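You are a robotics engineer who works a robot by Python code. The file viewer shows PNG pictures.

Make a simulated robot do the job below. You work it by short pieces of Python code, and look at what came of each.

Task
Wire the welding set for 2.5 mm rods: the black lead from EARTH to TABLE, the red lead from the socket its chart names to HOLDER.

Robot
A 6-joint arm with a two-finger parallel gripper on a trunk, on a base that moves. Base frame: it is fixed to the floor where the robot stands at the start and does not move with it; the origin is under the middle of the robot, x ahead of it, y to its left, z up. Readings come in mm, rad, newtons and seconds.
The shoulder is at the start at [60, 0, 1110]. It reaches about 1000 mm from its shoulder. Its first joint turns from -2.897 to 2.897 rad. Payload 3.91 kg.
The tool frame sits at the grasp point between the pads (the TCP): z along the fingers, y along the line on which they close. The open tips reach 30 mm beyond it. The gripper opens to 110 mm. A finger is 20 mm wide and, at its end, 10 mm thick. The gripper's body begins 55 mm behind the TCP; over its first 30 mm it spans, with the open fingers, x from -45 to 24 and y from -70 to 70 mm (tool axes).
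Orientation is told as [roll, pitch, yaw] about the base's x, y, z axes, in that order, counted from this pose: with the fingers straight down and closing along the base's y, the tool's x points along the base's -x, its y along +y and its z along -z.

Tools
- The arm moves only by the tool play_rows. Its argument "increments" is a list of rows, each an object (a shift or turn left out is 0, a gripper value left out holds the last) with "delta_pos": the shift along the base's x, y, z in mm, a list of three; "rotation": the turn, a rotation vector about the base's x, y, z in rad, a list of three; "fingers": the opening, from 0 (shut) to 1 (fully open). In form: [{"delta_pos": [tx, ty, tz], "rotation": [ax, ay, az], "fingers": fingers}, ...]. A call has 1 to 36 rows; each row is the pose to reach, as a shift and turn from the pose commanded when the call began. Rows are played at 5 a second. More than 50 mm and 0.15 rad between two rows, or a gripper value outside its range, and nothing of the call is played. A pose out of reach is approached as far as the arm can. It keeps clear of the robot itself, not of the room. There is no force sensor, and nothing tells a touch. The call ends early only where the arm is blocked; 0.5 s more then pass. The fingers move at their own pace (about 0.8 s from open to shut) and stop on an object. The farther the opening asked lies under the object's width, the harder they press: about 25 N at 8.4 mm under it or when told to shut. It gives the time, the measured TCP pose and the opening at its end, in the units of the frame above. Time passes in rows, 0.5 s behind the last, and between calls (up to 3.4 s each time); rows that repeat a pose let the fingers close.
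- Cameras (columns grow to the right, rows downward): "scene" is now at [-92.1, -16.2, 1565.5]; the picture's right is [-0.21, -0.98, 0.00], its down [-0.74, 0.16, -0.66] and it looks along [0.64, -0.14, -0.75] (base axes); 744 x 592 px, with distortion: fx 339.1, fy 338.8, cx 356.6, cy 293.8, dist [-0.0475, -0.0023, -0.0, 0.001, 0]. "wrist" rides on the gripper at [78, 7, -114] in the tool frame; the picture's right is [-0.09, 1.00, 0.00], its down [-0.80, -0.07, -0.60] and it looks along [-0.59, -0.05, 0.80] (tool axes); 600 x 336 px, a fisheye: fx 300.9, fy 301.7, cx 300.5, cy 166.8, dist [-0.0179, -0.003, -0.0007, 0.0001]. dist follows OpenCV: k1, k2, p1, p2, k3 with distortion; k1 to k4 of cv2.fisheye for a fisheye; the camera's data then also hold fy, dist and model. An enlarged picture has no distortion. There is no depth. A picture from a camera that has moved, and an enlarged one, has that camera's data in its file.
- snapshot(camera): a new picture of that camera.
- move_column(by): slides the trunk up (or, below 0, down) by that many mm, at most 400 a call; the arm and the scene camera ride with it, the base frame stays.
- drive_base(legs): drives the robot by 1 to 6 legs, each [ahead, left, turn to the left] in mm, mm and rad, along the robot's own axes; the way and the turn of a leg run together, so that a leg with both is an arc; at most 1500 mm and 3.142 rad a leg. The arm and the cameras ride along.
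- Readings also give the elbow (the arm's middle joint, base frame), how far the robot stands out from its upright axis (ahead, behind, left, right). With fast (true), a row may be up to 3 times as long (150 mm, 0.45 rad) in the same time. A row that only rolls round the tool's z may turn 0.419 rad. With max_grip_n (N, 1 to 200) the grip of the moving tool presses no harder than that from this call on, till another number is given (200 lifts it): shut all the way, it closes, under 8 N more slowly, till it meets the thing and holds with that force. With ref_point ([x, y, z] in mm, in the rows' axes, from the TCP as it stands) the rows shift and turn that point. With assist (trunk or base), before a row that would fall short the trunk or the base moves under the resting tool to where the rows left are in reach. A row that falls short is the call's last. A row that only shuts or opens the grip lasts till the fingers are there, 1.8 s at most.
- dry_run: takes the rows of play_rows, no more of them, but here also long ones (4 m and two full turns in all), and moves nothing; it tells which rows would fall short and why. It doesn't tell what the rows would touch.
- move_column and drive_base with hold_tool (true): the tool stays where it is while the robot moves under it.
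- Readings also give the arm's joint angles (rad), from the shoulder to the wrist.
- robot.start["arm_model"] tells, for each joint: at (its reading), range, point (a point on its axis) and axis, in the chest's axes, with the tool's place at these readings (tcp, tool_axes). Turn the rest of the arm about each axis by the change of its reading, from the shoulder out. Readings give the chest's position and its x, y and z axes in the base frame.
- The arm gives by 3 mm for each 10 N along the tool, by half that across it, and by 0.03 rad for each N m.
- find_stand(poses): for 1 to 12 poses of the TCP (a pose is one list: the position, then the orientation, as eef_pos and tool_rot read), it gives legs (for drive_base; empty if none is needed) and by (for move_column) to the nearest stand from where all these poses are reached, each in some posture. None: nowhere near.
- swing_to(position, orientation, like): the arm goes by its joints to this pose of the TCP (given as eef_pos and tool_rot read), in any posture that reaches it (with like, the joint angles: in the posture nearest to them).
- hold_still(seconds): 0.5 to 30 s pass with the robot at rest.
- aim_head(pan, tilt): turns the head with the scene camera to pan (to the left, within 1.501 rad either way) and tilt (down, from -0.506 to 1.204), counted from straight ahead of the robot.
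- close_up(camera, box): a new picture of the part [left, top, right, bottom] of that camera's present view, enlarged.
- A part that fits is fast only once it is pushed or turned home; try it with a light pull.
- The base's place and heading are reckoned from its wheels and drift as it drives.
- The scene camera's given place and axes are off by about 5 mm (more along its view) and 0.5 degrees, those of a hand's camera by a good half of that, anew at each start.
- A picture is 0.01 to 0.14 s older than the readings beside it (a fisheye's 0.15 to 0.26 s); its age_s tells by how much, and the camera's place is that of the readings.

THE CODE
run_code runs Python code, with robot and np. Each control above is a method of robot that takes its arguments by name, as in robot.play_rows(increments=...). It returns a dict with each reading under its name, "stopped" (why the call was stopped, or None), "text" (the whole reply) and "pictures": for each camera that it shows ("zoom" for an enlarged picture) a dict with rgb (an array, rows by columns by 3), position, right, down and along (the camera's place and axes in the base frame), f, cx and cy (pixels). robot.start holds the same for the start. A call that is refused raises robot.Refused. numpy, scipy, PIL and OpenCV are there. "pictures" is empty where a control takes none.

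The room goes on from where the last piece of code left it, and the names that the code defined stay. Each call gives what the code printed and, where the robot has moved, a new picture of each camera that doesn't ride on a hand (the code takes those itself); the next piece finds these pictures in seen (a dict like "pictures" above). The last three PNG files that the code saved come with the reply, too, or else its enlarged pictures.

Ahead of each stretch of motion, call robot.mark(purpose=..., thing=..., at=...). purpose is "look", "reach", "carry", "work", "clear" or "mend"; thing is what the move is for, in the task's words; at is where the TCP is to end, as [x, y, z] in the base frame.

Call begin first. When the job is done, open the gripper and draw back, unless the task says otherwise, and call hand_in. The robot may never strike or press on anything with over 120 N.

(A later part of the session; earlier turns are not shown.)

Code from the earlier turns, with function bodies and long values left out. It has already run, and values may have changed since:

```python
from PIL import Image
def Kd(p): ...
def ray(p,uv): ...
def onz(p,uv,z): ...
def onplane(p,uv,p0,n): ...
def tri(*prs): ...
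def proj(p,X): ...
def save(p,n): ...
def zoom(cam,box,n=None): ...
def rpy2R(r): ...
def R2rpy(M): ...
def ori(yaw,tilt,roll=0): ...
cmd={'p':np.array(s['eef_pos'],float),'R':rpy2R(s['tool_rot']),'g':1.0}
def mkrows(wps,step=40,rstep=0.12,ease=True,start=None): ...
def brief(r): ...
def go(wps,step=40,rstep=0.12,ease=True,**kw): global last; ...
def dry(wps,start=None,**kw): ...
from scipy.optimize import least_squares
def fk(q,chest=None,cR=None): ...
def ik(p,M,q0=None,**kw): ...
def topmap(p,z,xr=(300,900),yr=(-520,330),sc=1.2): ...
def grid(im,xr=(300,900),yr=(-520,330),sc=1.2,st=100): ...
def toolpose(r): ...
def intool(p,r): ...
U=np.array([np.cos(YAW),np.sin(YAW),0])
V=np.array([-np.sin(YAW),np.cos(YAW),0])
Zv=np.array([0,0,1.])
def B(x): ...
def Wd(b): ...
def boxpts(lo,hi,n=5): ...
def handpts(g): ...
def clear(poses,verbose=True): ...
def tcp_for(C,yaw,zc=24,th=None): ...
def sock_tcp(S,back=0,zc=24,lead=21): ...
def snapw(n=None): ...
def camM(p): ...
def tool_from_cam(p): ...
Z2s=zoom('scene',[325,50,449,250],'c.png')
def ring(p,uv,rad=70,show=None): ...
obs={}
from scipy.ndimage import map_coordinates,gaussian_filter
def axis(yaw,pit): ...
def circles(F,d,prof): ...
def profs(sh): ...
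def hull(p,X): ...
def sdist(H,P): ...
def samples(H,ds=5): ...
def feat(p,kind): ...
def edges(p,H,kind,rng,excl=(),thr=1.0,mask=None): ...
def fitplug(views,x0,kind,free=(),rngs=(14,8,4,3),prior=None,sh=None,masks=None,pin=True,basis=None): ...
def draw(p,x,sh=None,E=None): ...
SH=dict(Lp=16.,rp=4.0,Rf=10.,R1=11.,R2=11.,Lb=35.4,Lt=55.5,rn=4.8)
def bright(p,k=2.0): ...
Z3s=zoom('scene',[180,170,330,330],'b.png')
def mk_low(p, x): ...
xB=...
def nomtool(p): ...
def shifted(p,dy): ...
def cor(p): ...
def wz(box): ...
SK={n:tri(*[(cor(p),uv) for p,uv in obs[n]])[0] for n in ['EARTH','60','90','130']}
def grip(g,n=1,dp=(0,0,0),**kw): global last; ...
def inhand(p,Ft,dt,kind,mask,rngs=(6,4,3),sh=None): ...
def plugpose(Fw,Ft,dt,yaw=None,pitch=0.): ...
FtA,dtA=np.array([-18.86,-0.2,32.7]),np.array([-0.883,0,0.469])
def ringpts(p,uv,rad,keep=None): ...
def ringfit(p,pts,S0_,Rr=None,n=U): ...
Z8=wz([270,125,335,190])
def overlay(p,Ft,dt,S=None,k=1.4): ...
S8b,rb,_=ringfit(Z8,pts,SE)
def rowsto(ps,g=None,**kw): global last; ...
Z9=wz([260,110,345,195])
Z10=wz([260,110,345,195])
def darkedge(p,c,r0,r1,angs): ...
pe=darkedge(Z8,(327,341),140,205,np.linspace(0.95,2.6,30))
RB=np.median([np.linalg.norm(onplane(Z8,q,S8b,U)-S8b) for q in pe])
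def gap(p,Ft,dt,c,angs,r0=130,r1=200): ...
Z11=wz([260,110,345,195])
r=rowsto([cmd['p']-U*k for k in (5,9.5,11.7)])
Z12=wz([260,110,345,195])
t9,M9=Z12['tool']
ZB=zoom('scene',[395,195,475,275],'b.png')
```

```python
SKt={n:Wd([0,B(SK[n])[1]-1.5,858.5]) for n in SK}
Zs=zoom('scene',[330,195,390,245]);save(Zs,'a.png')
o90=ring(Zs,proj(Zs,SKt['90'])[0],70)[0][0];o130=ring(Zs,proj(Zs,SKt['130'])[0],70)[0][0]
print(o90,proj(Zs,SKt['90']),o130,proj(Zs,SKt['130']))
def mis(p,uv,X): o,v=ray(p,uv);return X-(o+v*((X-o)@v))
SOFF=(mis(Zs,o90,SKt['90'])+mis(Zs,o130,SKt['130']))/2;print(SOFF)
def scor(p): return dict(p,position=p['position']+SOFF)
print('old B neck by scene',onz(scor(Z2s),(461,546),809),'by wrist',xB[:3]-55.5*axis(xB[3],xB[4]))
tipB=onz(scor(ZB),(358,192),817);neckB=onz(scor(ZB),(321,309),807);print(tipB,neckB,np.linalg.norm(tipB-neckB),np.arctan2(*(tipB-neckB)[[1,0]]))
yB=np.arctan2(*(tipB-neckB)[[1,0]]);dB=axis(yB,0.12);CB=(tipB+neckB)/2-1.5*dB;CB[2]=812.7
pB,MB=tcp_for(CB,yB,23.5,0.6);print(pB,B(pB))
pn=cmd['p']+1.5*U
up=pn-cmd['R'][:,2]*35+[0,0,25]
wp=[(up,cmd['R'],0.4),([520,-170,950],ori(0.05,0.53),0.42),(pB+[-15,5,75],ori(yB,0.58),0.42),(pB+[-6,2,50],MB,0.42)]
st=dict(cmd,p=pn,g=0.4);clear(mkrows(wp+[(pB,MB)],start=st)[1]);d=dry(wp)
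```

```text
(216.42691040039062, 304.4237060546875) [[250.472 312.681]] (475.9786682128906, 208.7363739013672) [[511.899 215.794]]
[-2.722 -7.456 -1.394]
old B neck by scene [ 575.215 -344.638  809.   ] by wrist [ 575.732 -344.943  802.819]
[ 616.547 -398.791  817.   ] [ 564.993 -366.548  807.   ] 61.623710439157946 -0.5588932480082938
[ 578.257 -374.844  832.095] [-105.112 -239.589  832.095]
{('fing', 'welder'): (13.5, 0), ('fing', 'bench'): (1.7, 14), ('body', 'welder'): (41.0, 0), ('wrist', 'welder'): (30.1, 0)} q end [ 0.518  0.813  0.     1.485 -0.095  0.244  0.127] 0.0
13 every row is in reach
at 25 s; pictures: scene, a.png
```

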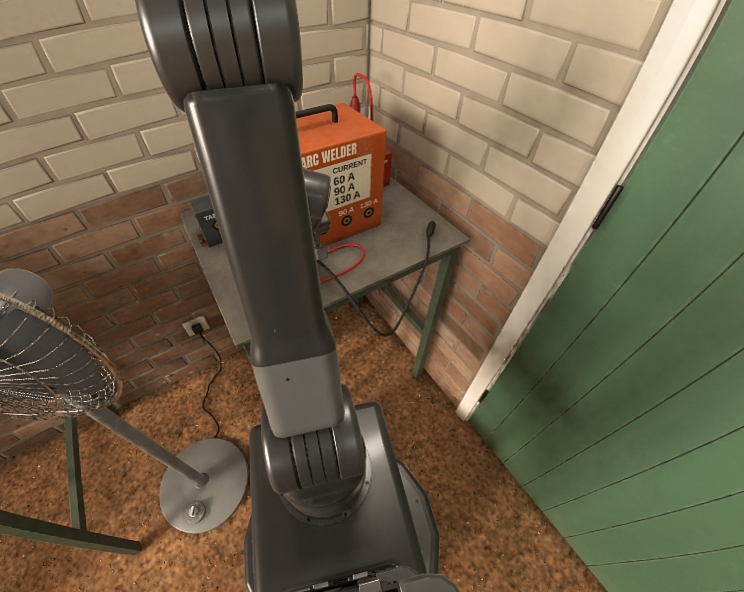

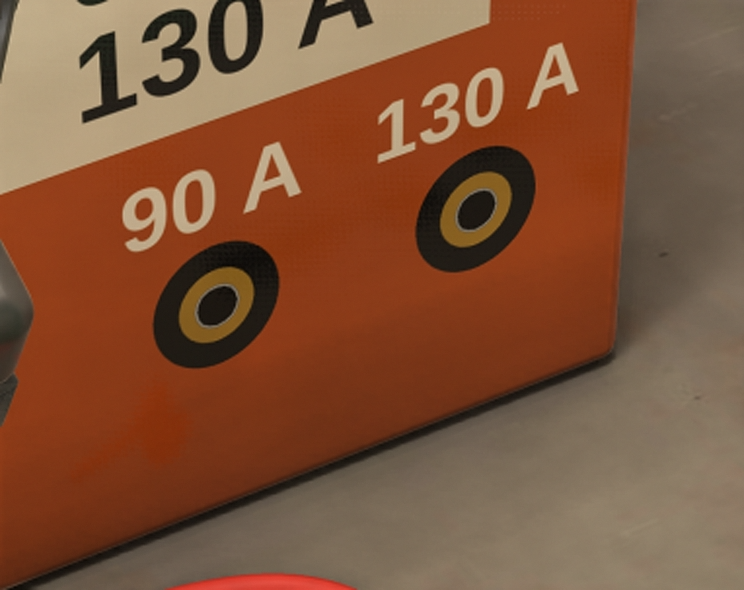

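```python
tipB=onz(scor(ZB),(358,192),812);neckB=onz(scor(ZB),(321,309),811);print(tipB,neckB,np.linalg.norm(tipB-neckB))
yB=np.arctan2(*(tipB-neckB)[[1,0]]);dB=axis(yB,0.0);CB=(tipB+neckB)/2-1.5*dB;CB[2]=811
pB,MB=tcp_for(CB,yB,25,0.5);print(pB,yB)
robot.mark(purpose='clear',thing='black plug in EARTH',at=up.tolist())
r=grip(0.4,3,1.5*U)
robot.mark(purpose='reach',thing='black lead, other plug',at=pB.tolist())
wp=[(up,cmd['R'],0.4),([520,-170,950],ori(0.05,0.5),0.42),(pB+[-15,12,75],ori(yB+0.08,0.5),0.42),(pB+[-5,3,45],MB,0.42)]
r=go(wp)
W13=cor(snapw('w.png'));Z13=wz([245,25,365,165]);Image.fromarray(draw(dict(Z13,rgb=bright(Z13,1.6)),np.r_[CB+21*dB,yB,0])).save('a.png')
```

```text
[ 622.674 -402.025  812.   ] [ 560.524 -364.223  811.   ] 72.75015867286827
[ 580.078 -376.116  832.94 ] -0.5464557376080584
t 25.8 pos [534.7, -23.4, 878.9] rot [-0.001, -0.488, 0.333] w 43.8 stopped None
  q [-0.016, 0.476, 0.0, 1.787, 0.356, 0.435, -0.607] elbow [210.0, 0.6, 1347.5] chest [1.6, -0.5, 942.0]
t 29.5 pos [574.7, -372.3, 876.0] rot [0.003, -0.504, -0.541] w 46.8 stopped None
  q [0.52, 0.744, 0.0, 1.395, -0.017, 0.499, 0.033] elbow [281.8, -122.5, 1292.6] chest [0.9, -0.3, 941.4]
at 30 s; pictures: scene, w.png, a.png
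```

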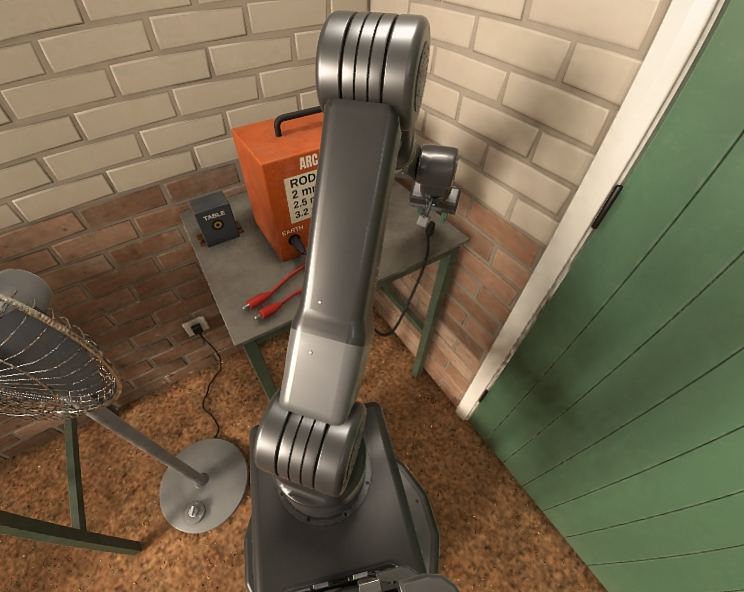

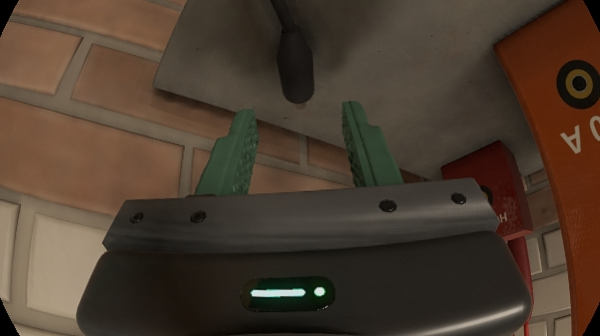

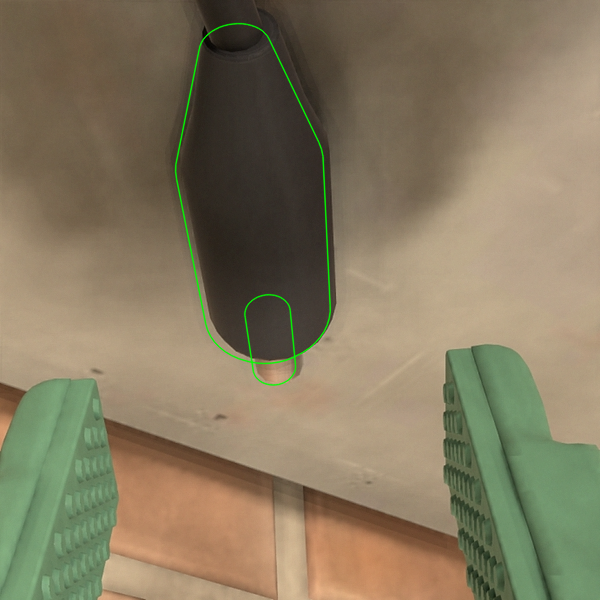

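```python
S13=seen['scene']
def tblprior(F,d): return np.array([3*(min(F[2]-1.5*d[2],F[2]-35.4*d[2])-11*np.sqrt(1-d[2]**2)-799.7)])
xB2,_,E=fitplug([Z13],np.r_[CB+20*dB+0.8*MB[:,1],yB,0.02],'black',pin=False,rngs=(7,4,3),masks=[lambda q:q[1]>165])
xB3,_,E=fitplug([Z13],xB2,'black',pin=False,rngs=(4,3),masks=[lambda q:q[1]>165],prior=tblprior)
t,M=Z13['tool'];print(t,cmd['p'],M.T@(xB2[:3]-t),M.T@axis(*xB2[3:]))
Zs2=zoom('scene',[265,215,325,275],'b.png')
Image.fromarray(np.hstack([draw(dict(Z13,rgb=bright(Z13,1.6)),xB2,SH,E[0]),draw(dict(Z13,rgb=bright(Z13,1.6)),xB3,SH,E[0])])).save('a.png')
```

```text
F [ 608.484 -392.226  810.306] yaw,pitch [-0.547 -0.028] rms mm 0.104 {}
F [ 608.36  -392.13   810.498] yaw,pitch [-0.546 -0.019] rms mm 0.108 {}
[ 575.225 -371.5    877.809] [ 575.078 -373.116  877.94 ] [-1.839 -0.859 78.027] [-0.862 -0.008  0.506]
at 30 s; pictures: b.png, a.png
```

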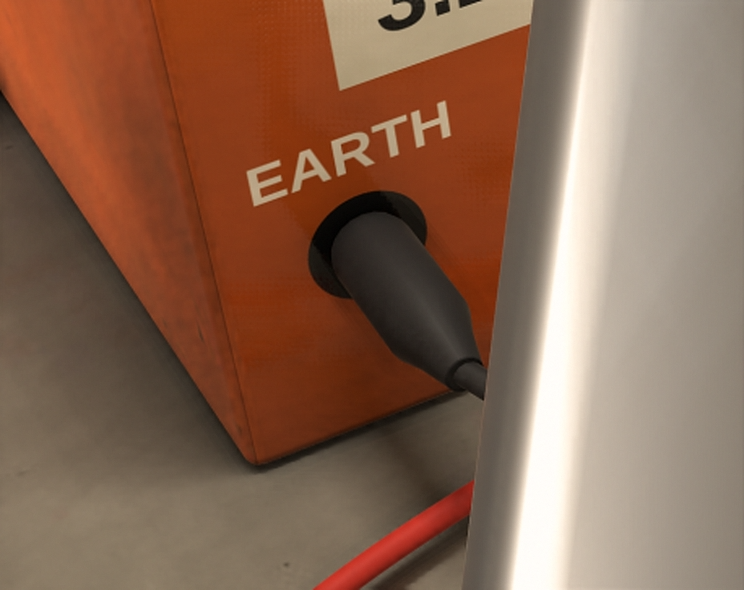

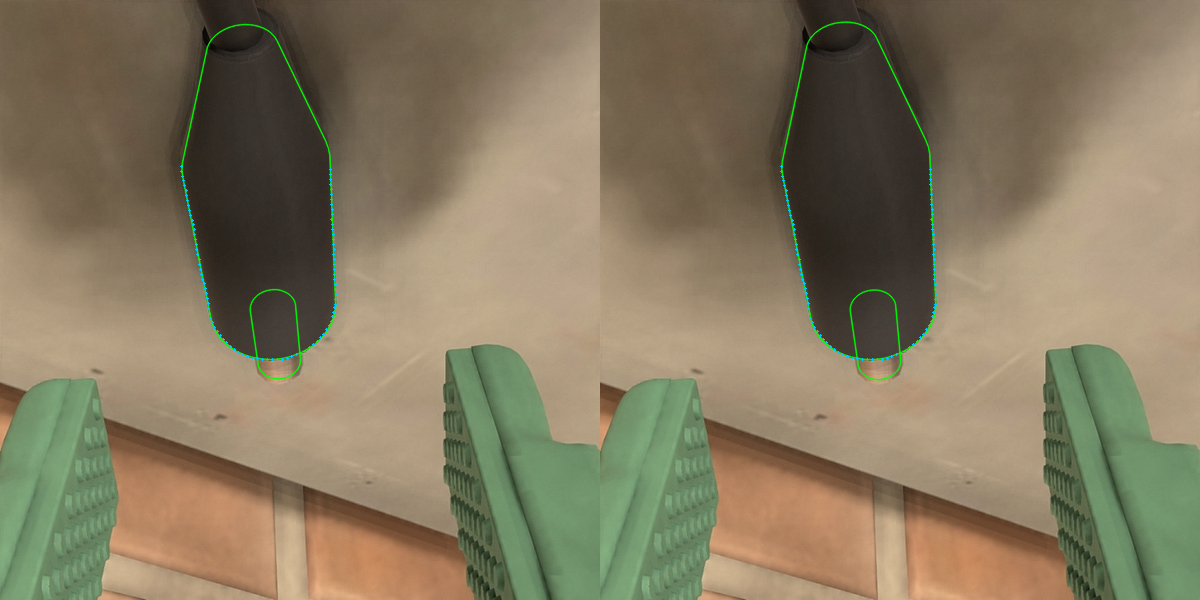

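```python
def grasp_pose(x,t,th,zt=833.,lead=21):
    d=axis(x[3],x[4]);C=x[:3]-lead*d;M=ori(x[3],th);zc=(zt-C[2])/np.cos(th);p=C-zc*M[:,2]
    e=cmd['p']-t;e[2]=0
    return p+e,M,zc
pB,MB,zc=grasp_pose(np.r_[xB3[:2],810.8,xB3[3],0],t,0.48);print(pB,zc)
r=go([(pB+[-1,0.5,12],MB,0.31),(pB,MB,0.3)],step=18)
Z14=wz([230,40,370,180]);t,M=Z14['tool'];print(t)
x14,_,E=fitplug([Z14],np.r_[xB3[:3],xB3[3],0],'black',pin=False,rngs=(12,6,3),masks=[lambda q:q[1]>335])
FtB,dtB=M.T@(x14[:3]-t),M.T@axis(*x14[3:]);print(FtB,dtB)
r=grip(0.0,3)
Z15=wz([230,40,370,180])
Image.fromarray(np.hstack([draw(dict(Z14,rgb=bright(Z14,1.6)),x14,SH,E[0]),overlay(Z15,FtB*[1,0,1],dtB*[1,0,1],k=1.6)])).save('a.png')
```

```text
[ 580.396 -376.828  833.   ] 25.02832815597096
t 30.9 pos [581.2, -375.5, 833.3] rot [-0.003, -0.485, -0.547] w 33.5 stopped None
  q [0.518, 0.827, 0.0, 1.388, -0.04, 0.44, 0.061] elbow [308.8, -140.9, 1271.0] chest [1.1, -0.5, 941.4]
[ 579.838 -374.994  833.676]
F [ 606.925 -393.165  809.641] yaw,pitch [-0.551 -0.024] rms mm 0.102 {}
[-17.665  -1.322  36.438] [-0.874 -0.004  0.486]
t 32.1 pos [581.3, -375.1, 833.3] rot [-0.004, -0.483, -0.546] w 20.8 stopped None
  q [0.517, 0.827, 0.0, 1.388, -0.04, 0.442, 0.061] elbow [308.8, -140.9, 1271.0] chest [1.1, -0.4, 941.4]
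at 32 s; pictures: scene, a.png
```

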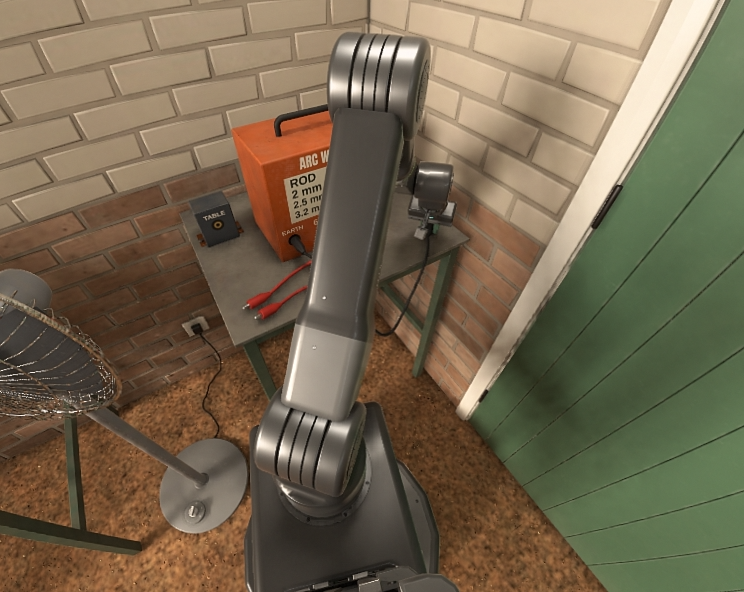

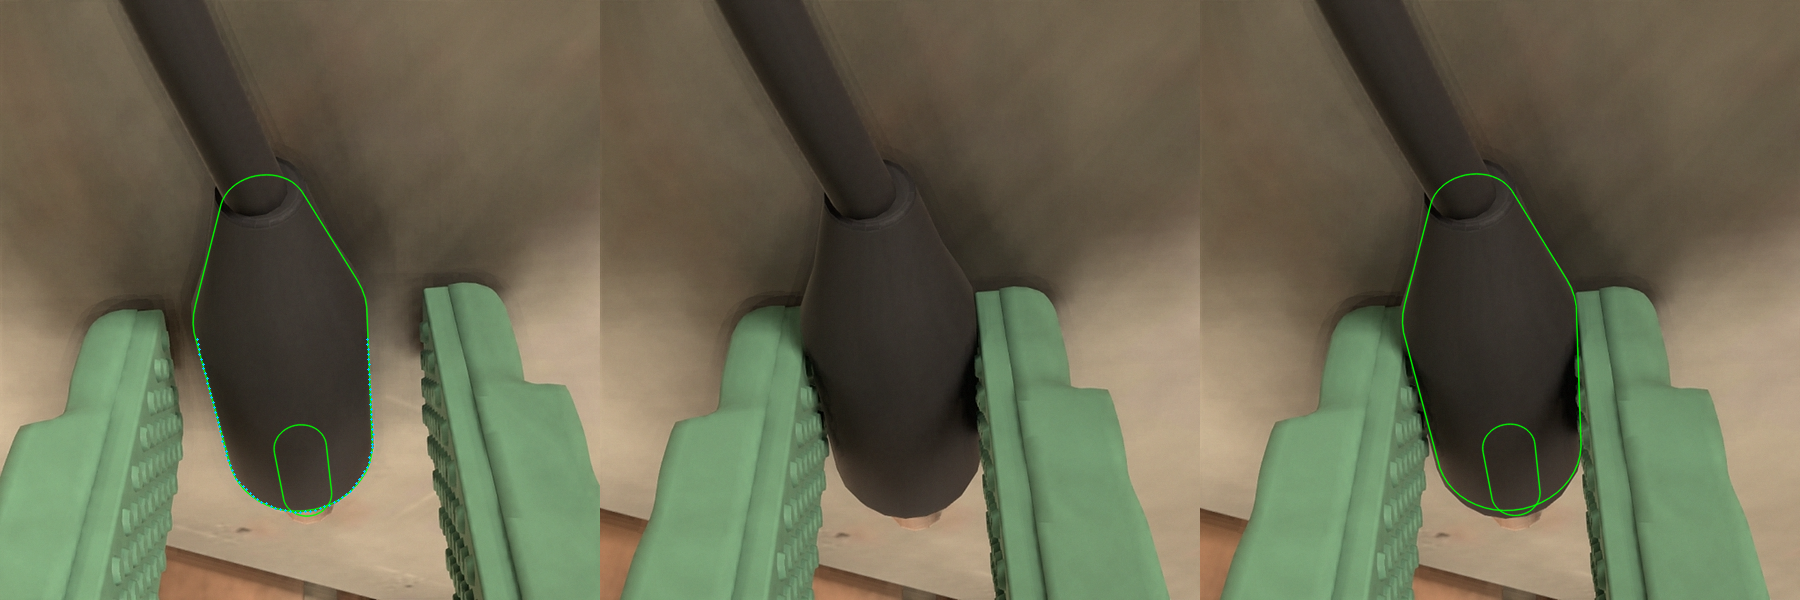

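```python
FtB=np.array([-18.2,-0.2,35.8]);dtB=np.array([-np.cos(0.48),0,np.sin(0.48)])
p,uv=obs['TABLE'][0];pc=cor(p);uvs=ring(Z3s,(239,205),25)[0][0]
print([B(onz(pc,uv,z_)) for z_ in (857,858.5,860)],B(onz(scor(Z3s),uvs,858.5)),B(tri((pc,uv),(scor(Z3s),uvs))[0]))
ST=Wd([160,250,859])
pT,MT=plugpose(ST-50*U,FtB,dtB);print(B(pT))
wp=[(cmd['p']+[-6,6,50],MB),(Wd([-110,-150,970]),ori(-0.15,0.48)),(Wd([-110,40,1000]),ori(0.35,0.48)),(Wd([-85,195,955]),ori(0.65,0.48)),(Wd([-10,245,905]),ori(0.55,0.48)),(pT-25*U+[0,0,4],MT),(pT,MT)]
clear(mkrows(wp+[(pT+50*U,MT)])[1]);d=dry(wp)
```

```text
[array([162.415, 255.036, 857.   ]), array([160.913, 254.314, 858.5  ]), array([159.411, 253.591, 860.   ])] [160.404 249.71  858.5  ] [153.778 250.707 864.234]
[ 77.325 250.2   882.35 ]
{('fing', 'table'): (10.0, 21), ('fing', 'bench'): (15.3, 0), ('body', 'welder'): (33.4, 16), ('fore', 'welder'): (44.1, 20)} q end [-0.398  0.681  0.     1.496 -0.07   0.486  0.12 ] 0.0
21 every row is in reach
at 32 s; pictures: scene
```

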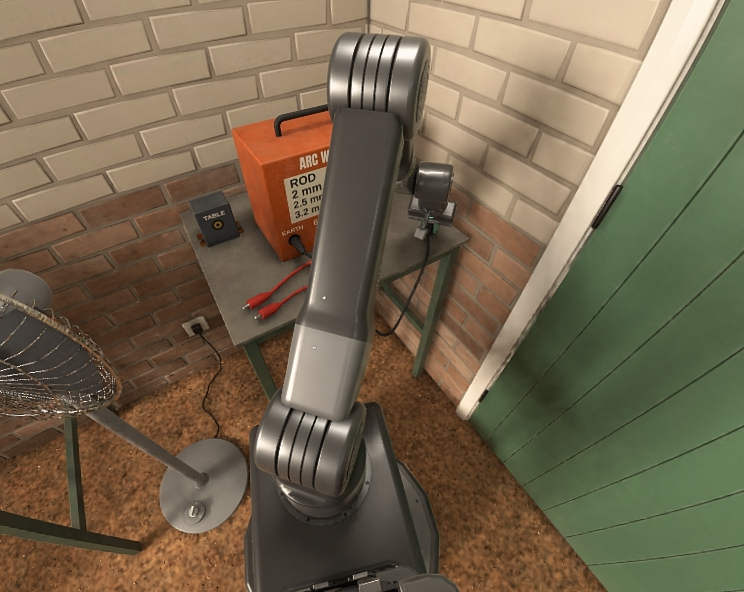

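```python
ST=Wd([160,251.5,859]);pT,MT=plugpose(ST-48*U,FtB,dtB);wp[-2]=(pT-25*U+[0,0,4],MT);wp[-1]=(pT,MT)
robot.mark(purpose='carry',thing='black lead to TABLE',at=(pT+48*U).tolist())
r=go(wp,step=36)
W16=cor(snapw('w.png'));Z16=wz([230,40,370,180]);Z16b=wz([270,140,330,200])
Image.fromarray(np.hstack([overlay(Z16,FtB,dtB)[:,600:],overlay(Z16b,FtB,dtB,ST)])).save('a.png');print(W16['tool'][0],cmd['p'])
```

```text
t 37.7 pos [593.3, 148.0, 883.4] rot [-0.003, -0.478, 0.334] w 20.8 stopped None
  q [-0.4, 0.599, 0.0, 1.646, -0.082, 0.421, 0.131] elbow [247.2, 77.2, 1324.5] chest [0.8, 0.5, 942.1]
[593.128 149.078 882.363] [593.019 149.717 882.35 ]
at 38 s; pictures: scene, w.png, a.png
```

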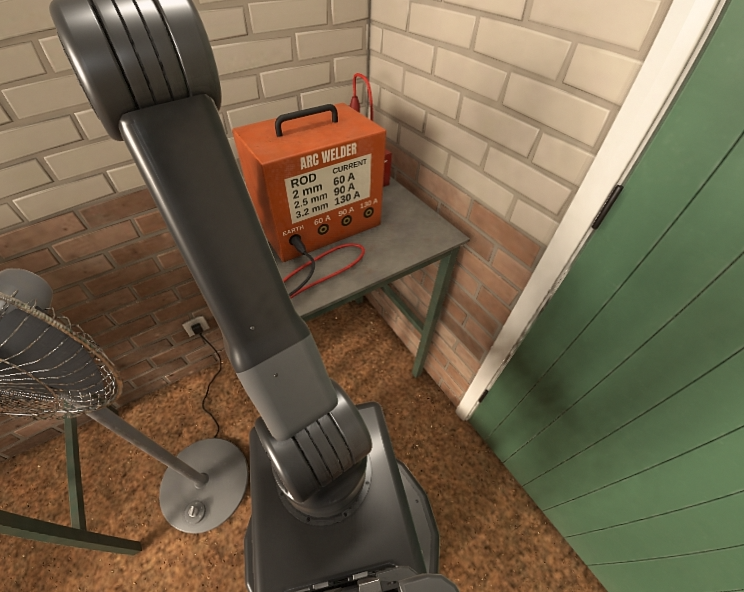

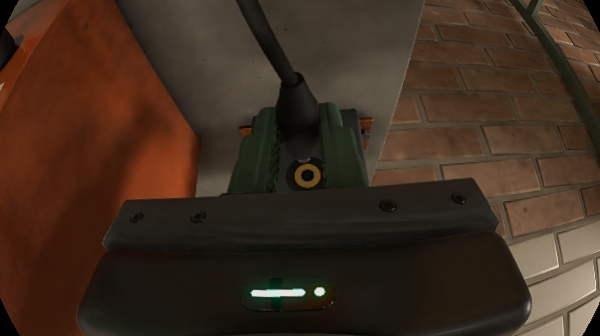

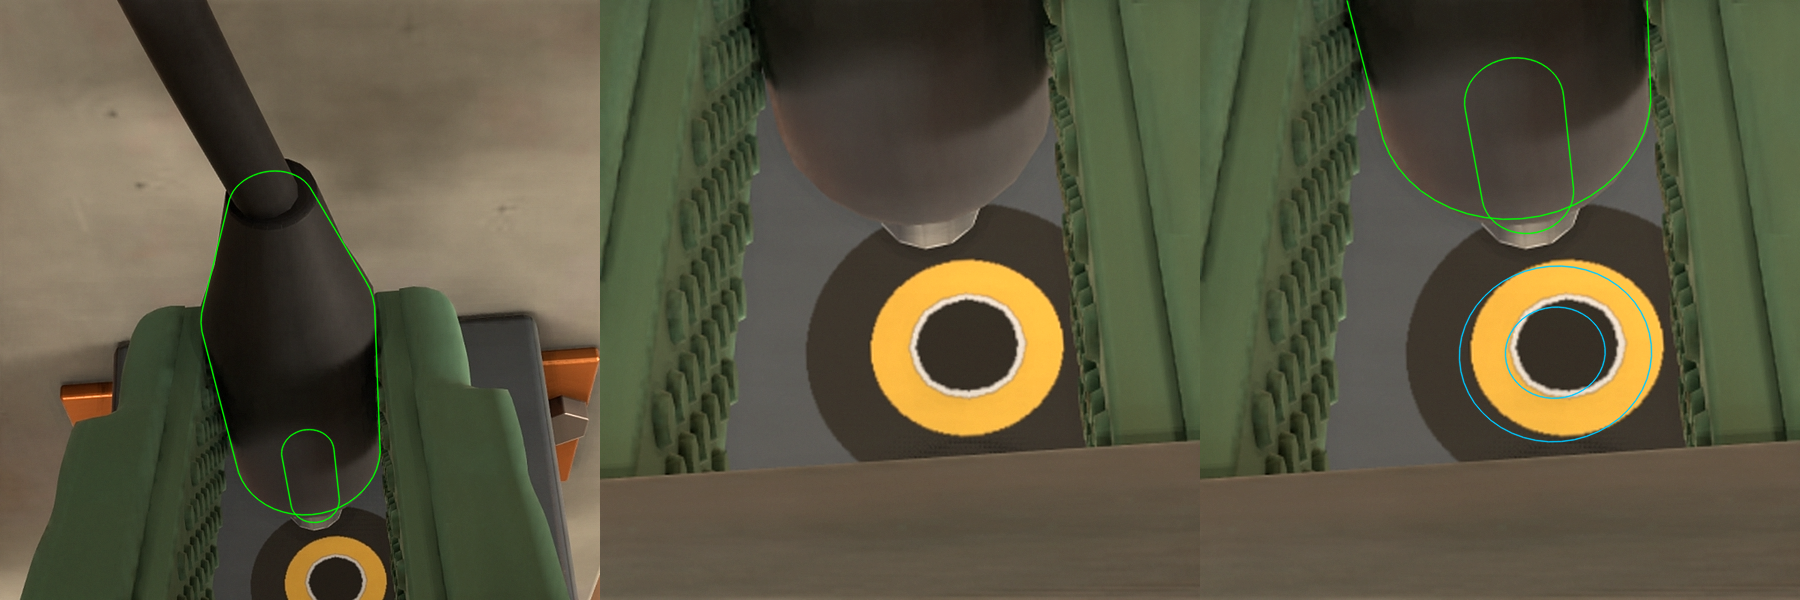

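```python
def pinoff(p,Ft,dt,uvs):
    t,M=p['tool'];T=t+M@(Ft+17*dt);dw=M@dt
    X=np.array([onplane(p,uv,T,dw)-T for uv in uvs]);Y=np.stack([X@V,X[:,2]],1)
    o=least_squares(lambda c:np.linalg.norm(Y-c,axis=1)-4.15,[0,0]);print('pin end off',o.x,o.fun);return T+o.x[0]*V+o.x[1]*Zv
pts=ringpts(Z16b,(367,347),125);ST1,_,e=ringfit(Z16b,pts,ST,Rr=9.62);print(B(ST1),e,len(pts))
T=pinoff(Z16b,FtB,dtB,[(297,241),(326,248),(355,242),(374,226)])
t,M=Z16b['tool'];print('tip',B(T),'dir',(M@dtB)@V,(M@dtB)[2])
delta=ST1-3.5*U-T;print(delta@U,delta@V,delta[2])
r=go([(cmd['p']+delta,cmd['R'])],step=12)
Z17=wz([270,125,335,190]);Image.fromarray(overlay(Z17,FtB,dtB,ST1)).save('a.png')
```

```text
[159.956 252.668 858.455] 0.015391987907159788 90
pin end off [0.082 0.38 ] [ 0.178 -0.155 -0.056  0.151]
tip [128.844 251.028 859.085] dir 0.0036427619997395273 -0.006160968893535546
27.611790511285538 1.6403161947871527 -0.6307577507942597
t 39.3 pos [619.7, 159.4, 881.9] rot [-0.003, -0.477, 0.334] w 20.8 stopped None
  q [-0.401, 0.649, 0.0, 1.559, -0.077, 0.457, 0.127] elbow [263.4, 85.1, 1314.1] chest [1.0, 0.6, 942.1]
at 39 s; pictures: scene, a.png
```

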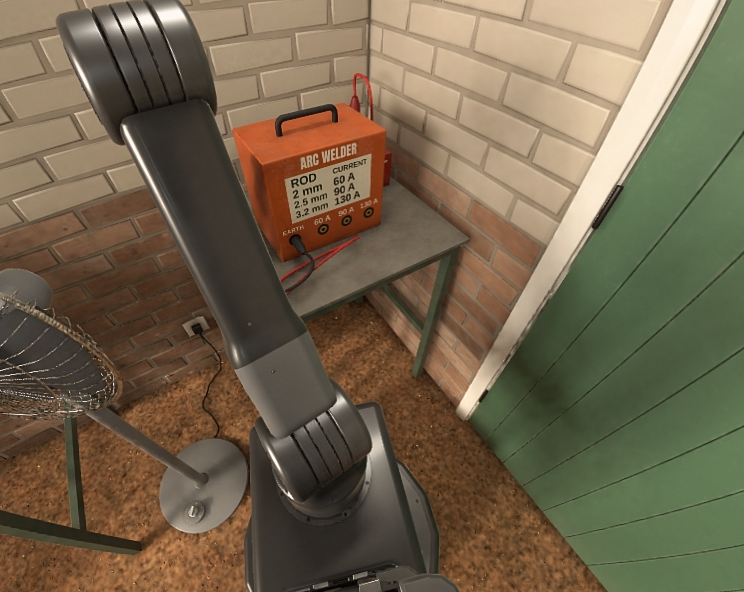

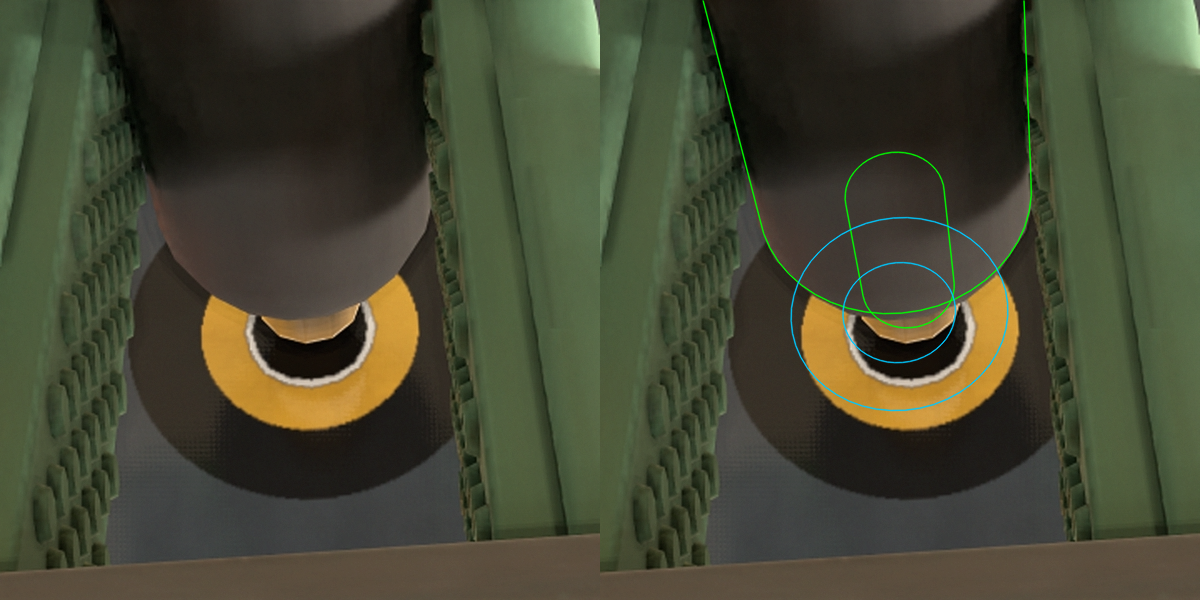

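```python
Zs3=zoom('scene',[265,215,385,315],'b.png')
pts=ringpts(Z17,(310,332),135,keep=lambda q:q[1]>300);ST2,_,e=ringfit(Z17,pts,ST1,Rr=9.61);print(B(ST2),e,len(pts))
T=pinoff(Z17,FtB,dtB,[(274,335),(306,343),(337,336),(357,318)]);print(B(T),B(ST2)-B(T))
W17=cor(snapw('w.png'))
```

```text
[160.414 253.499 860.126] 0.01853919760970335 54
pin end off [0.062 0.46 ] [ 0.263 -0.201 -0.086  0.236]
[157.648 253.839 858.849] [ 2.766 -0.34   1.277]
at 40 s; pictures: b.png, w.png
```

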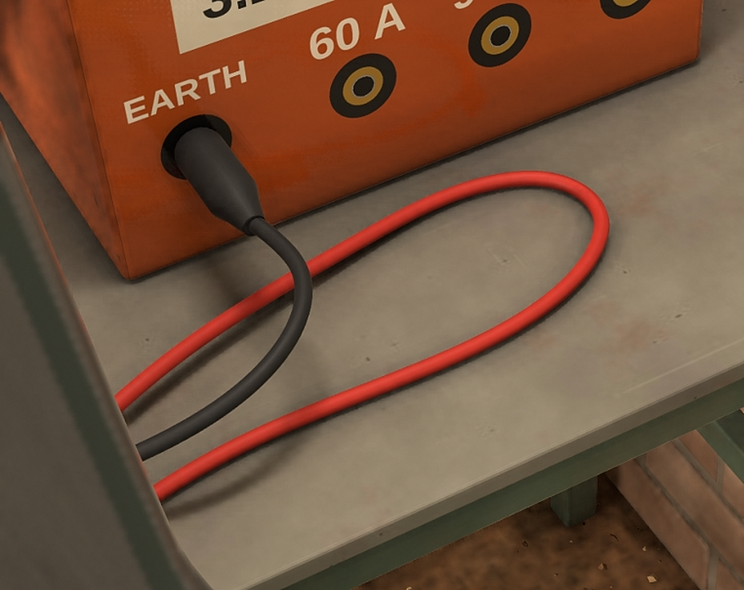

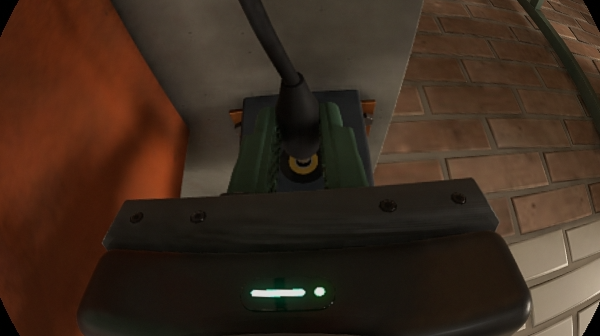

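```python
p0=cmd['p']-0.3*V+1.0*Zv
robot.mark(purpose='work',thing='black plug into TABLE',at=(p0+20*U).tolist())
r=rowsto([p0+U*k for k in (0.5,3,7,12,17,21,24,26.5,28)])
Z18=wz([260,105,345,190]);t,M=Z18['tool'];print('cmd',B(cmd['p']),'read',B(r['eef_pos']),'cam',B(t),'F',B(t+M@FtB))
print(gap(Z18,FtB,dtB,(293,280),np.linspace(0.85,2.4,30)))
Image.fromarray(overlay(Z18,FtB,dtB,t+M@FtB,k=1.8)).save('a.png')
```

```text
t 41.6 pos [640.2, 165.9, 881.6] rot [-0.003, -0.462, 0.331] w 20.8 stopped None
  q [-0.398, 0.691, 0.0, 1.477, -0.066, 0.515, 0.117] elbow [278.8, 90.7, 1304.9] chest [-0.9, 0.0, 941.5]
cmd [134.937 253.04  882.719] read [129.204 251.671 881.6  ] cam [127.254 252.637 882.533] F [159.442 252.388 858.516]
(array([ 2.614, -0.003]), np.float64(0.043873290139160304))
at 42 s; pictures: scene, a.png
```

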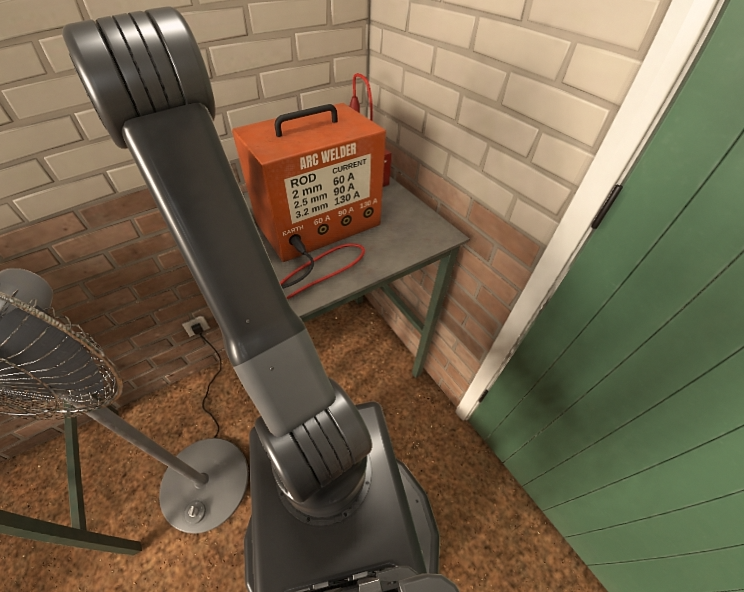

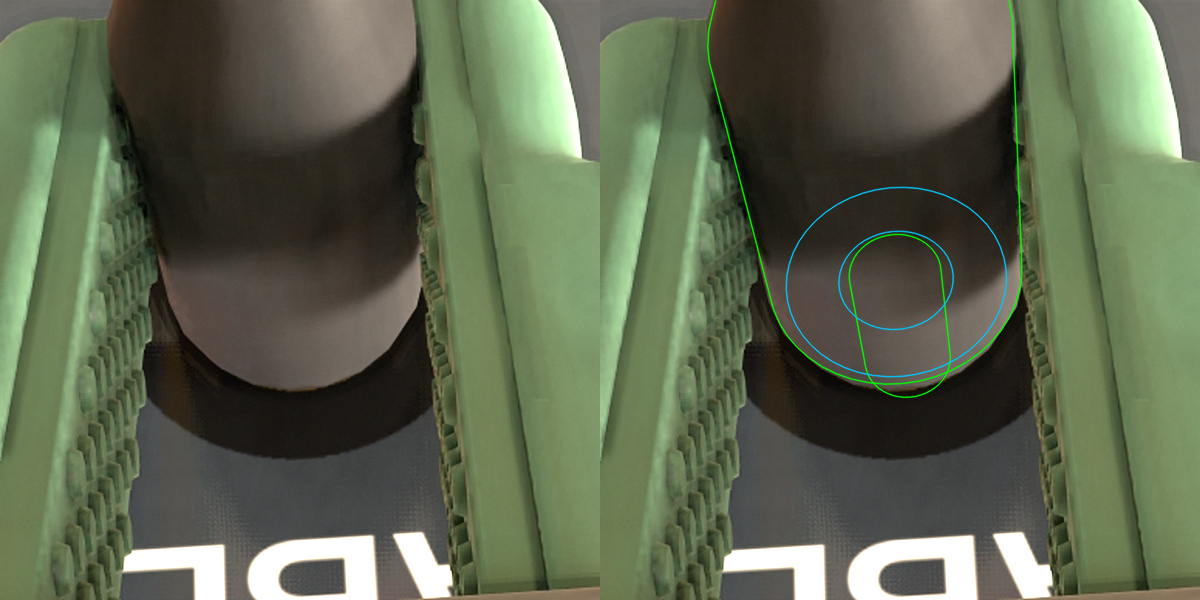

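```python
r=rowsto([cmd['p']+U*k for k in (2,3.2)])
Z19=wz([260,105,345,190]);t,M=Z19['tool'];print('cmd',B(cmd['p']),'read',B(r['eef_pos']),'cam',B(t),'F',B(t+M@FtB))
print(gap(Z19,FtB,dtB,(293,280),np.linspace(0.85,2.4,30)))
Image.fromarray(np.hstack([bright(Z18,1.8),bright(Z19,1.8)])).save('a.png')
```

```text
t 42.2 pos [640.4, 166.0, 881.9] rot [-0.004, -0.455, 0.331] w 20.8 stopped None
  q [-0.398, 0.695, 0.0, 1.466, -0.063, 0.529, 0.113] elbow [277.3, 91.9, 1303.5] chest [-0.9, 0.6, 941.8]
cmd [138.137 253.04  882.719] read [129.426 251.701 881.9  ] cam [127.651 254.321 881.892] F [159.651 254.053 857.625]
(array([2.065, 0.009]), np.float64(0.03064317076856682))
at 42 s; pictures: scene, a.png
```

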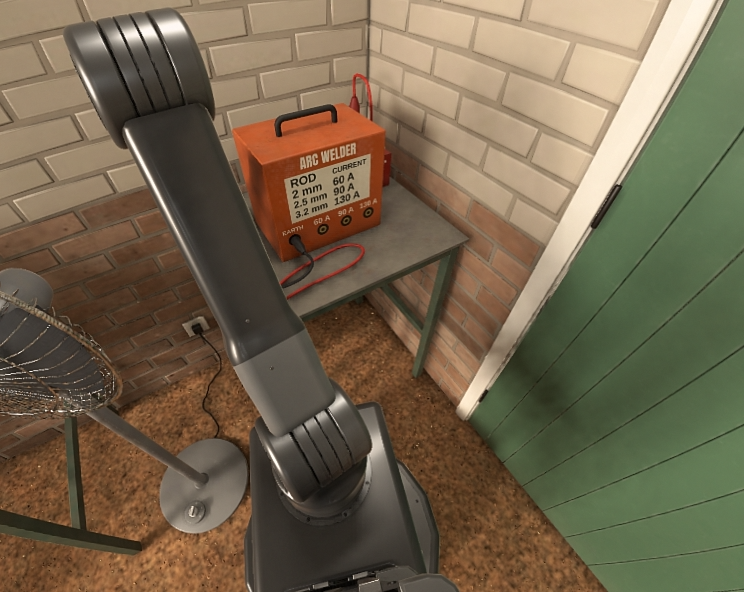

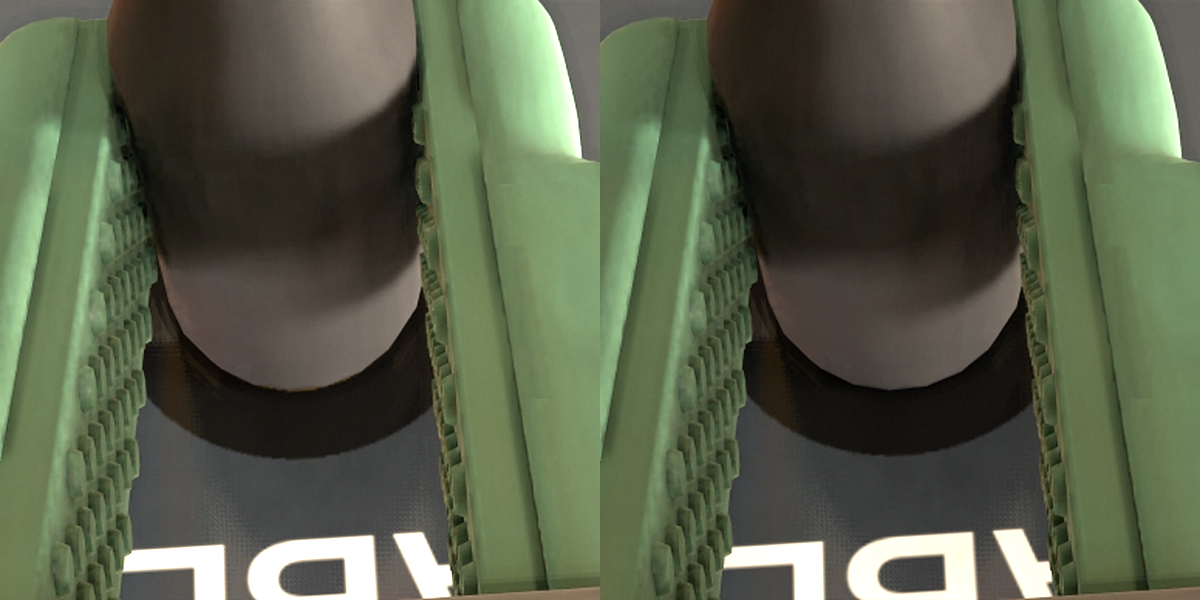

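```python
r=rowsto([cmd['p']+U*k for k in (1.2,2.2)])
Z20=wz([260,105,345,190]);t,M=Z20['tool'];print('cmd',B(cmd['p']),'read',B(r['eef_pos']),'cam',B(t),'F',B(t+M@FtB))
print(gap(Z20,FtB,dtB,(293,280),np.linspace(0.85,2.4,30)))
Image.fromarray(np.hstack([bright(Z19,1.8),bright(Z20,1.8)])).save('a.png')
```

```text
t 42.7 pos [640.5, 166.1, 882.0] rot [-0.002, -0.452, 0.331] w 20.8 stopped None
  q [-0.398, 0.696, 0.0, 1.464, -0.063, 0.532, 0.115] elbow [277.0, 92.0, 1302.7] chest [-1.2, 0.5, 941.8]
cmd [140.337 253.04  882.719] read [129.553 251.763 882.   ] cam [129.211 253.236 883.06 ] F [161.182 252.96  858.756]
(array([ 1.93 , -0.014]), np.float64(0.03296023040486595))
at 43 s; pictures: scene, a.png
```

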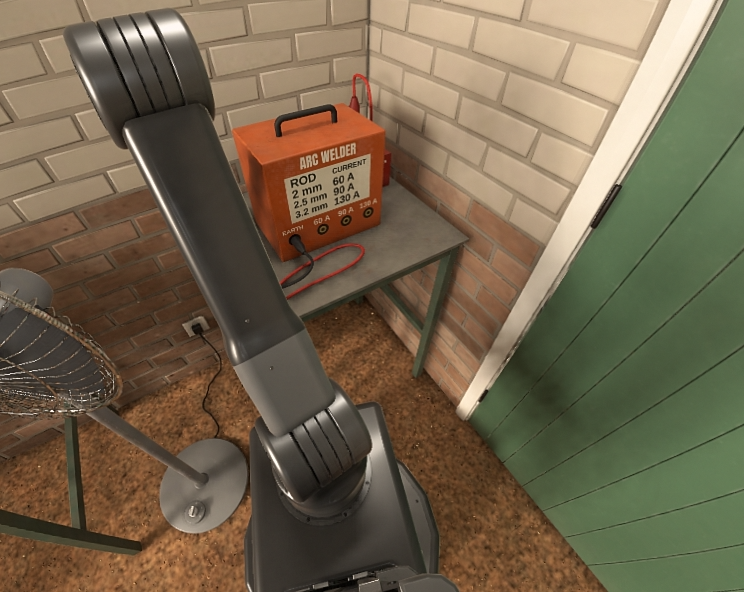

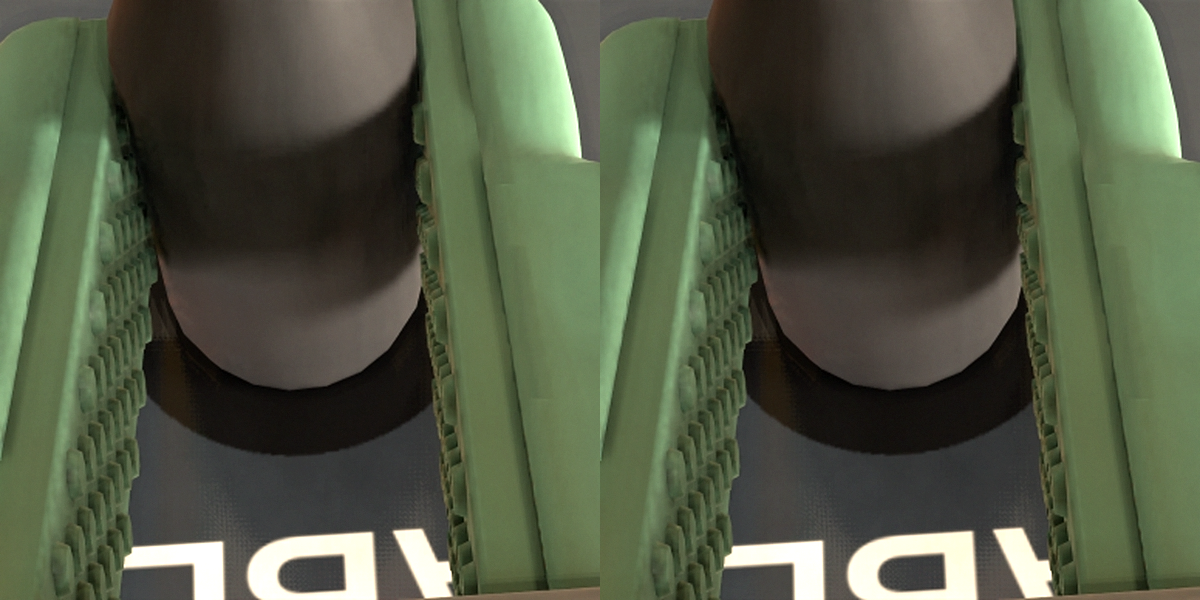

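```python
r=rowsto([cmd['p']-U*k for k in (6,11.5,14.3)])
Z21=wz([260,105,345,190]);t,M=Z21['tool'];print('cmd',B(cmd['p']),'read',B(r['eef_pos']),'cam',B(t))
print(gap(Z21,FtB,dtB,(293,280),np.linspace(0.85,2.4,30)))
Image.fromarray(np.hstack([bright(Z20,1.8),bright(Z21,1.8)])).save('a.png')
pn=cmd['p']+2*U;up=pn-cmd['R'][:,2]*35+[0,0,25]
wp=[(up,cmd['R'],0.4),(Wd([10,255,965]),ori(0.7,0.38),0.4),(Wd([-85,230,965]),ori(1.4,0.3),0.36),(Wd([-120,200,940]),ori(1.95,0.3),0.33)]
clear(mkrows(wp,start=dict(cmd,p=pn,g=0.4))[1]);d=dry(wp)
```

```text
t 43.5 pos [639.8, 165.9, 881.2] rot [-0.003, -0.476, 0.329] w 20.8 stopped None
  q [-0.4, 0.682, 0.0, 1.496, -0.077, 0.49, 0.129] elbow [274.3, 92.7, 1305.4] chest [1.9, 0.9, 941.0]
cmd [126.037 253.04  882.719] read [128.826 251.801 881.2  ] cam [128.198 253.326 882.11 ]
(array([ 2.065, -0.065]), np.float64(0.04026630688224486))
{('fing', 'table'): (12.9, 0), ('body', 'welder'): (33.0, 4)} q end [-0.109  0.323  0.     1.726  0.312  1.19  -1.972] 0.0
18 every row is in reach
at 44 s; pictures: scene, a.png
```

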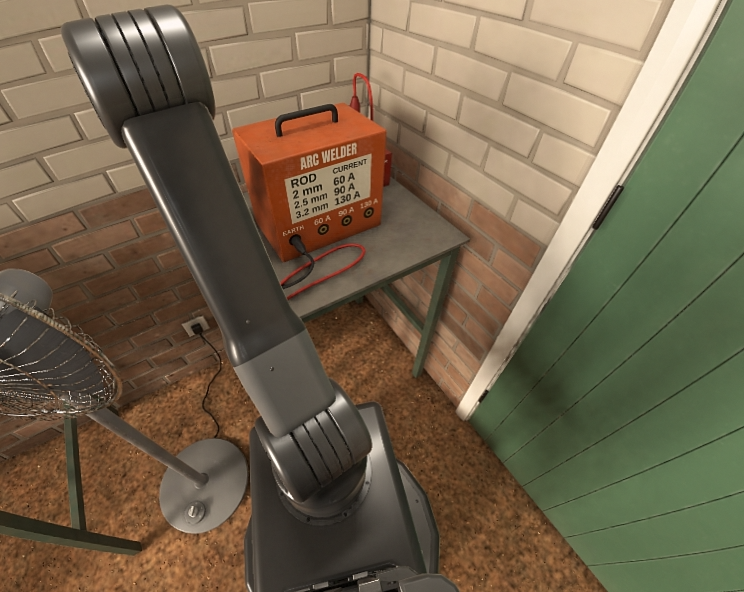

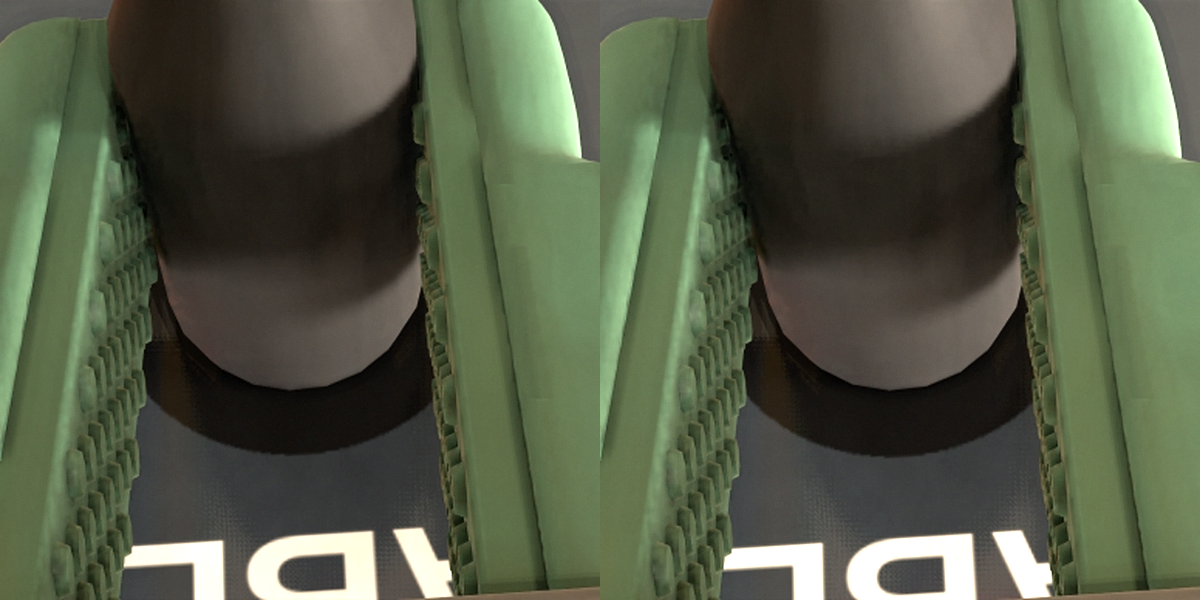

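```python
robot.mark(purpose='clear',thing='black plug in TABLE',at=up.tolist())
r=grip(0.4,3,2*U)
robot.mark(purpose='reach',thing='red lead',at=Wd([-130,235,833]).tolist())
r=go(wp)
W22=cor(snapw('w.png'));Z22=wz([170,0,450,190]);Image.fromarray(bright(Z22,1.4)).resize((900,900),Image.LANCZOS).save('a.png')
```

```text
t 44.2 pos [637.7, 166.6, 882.4] rot [0.005, -0.478, 0.328] w 43.8 stopped None
  q [-0.398, 0.681, 0.0, 1.494, -0.063, 0.487, 0.119] elbow [275.4, 88.2, 1307.9] chest [1.6, 1.3, 941.2]
t 48.8 pos [421.6, 35.5, 940.3] rot [0.002, -0.299, 1.948] w 36.7 stopped None
  q [-0.108, 0.33, 0.0, 1.721, 0.311, 1.19, -1.972] elbow [148.8, 11.1, 1366.9] chest [1.3, 0.8, 941.2]
at 49 s; pictures: scene, w.png, a.png
```

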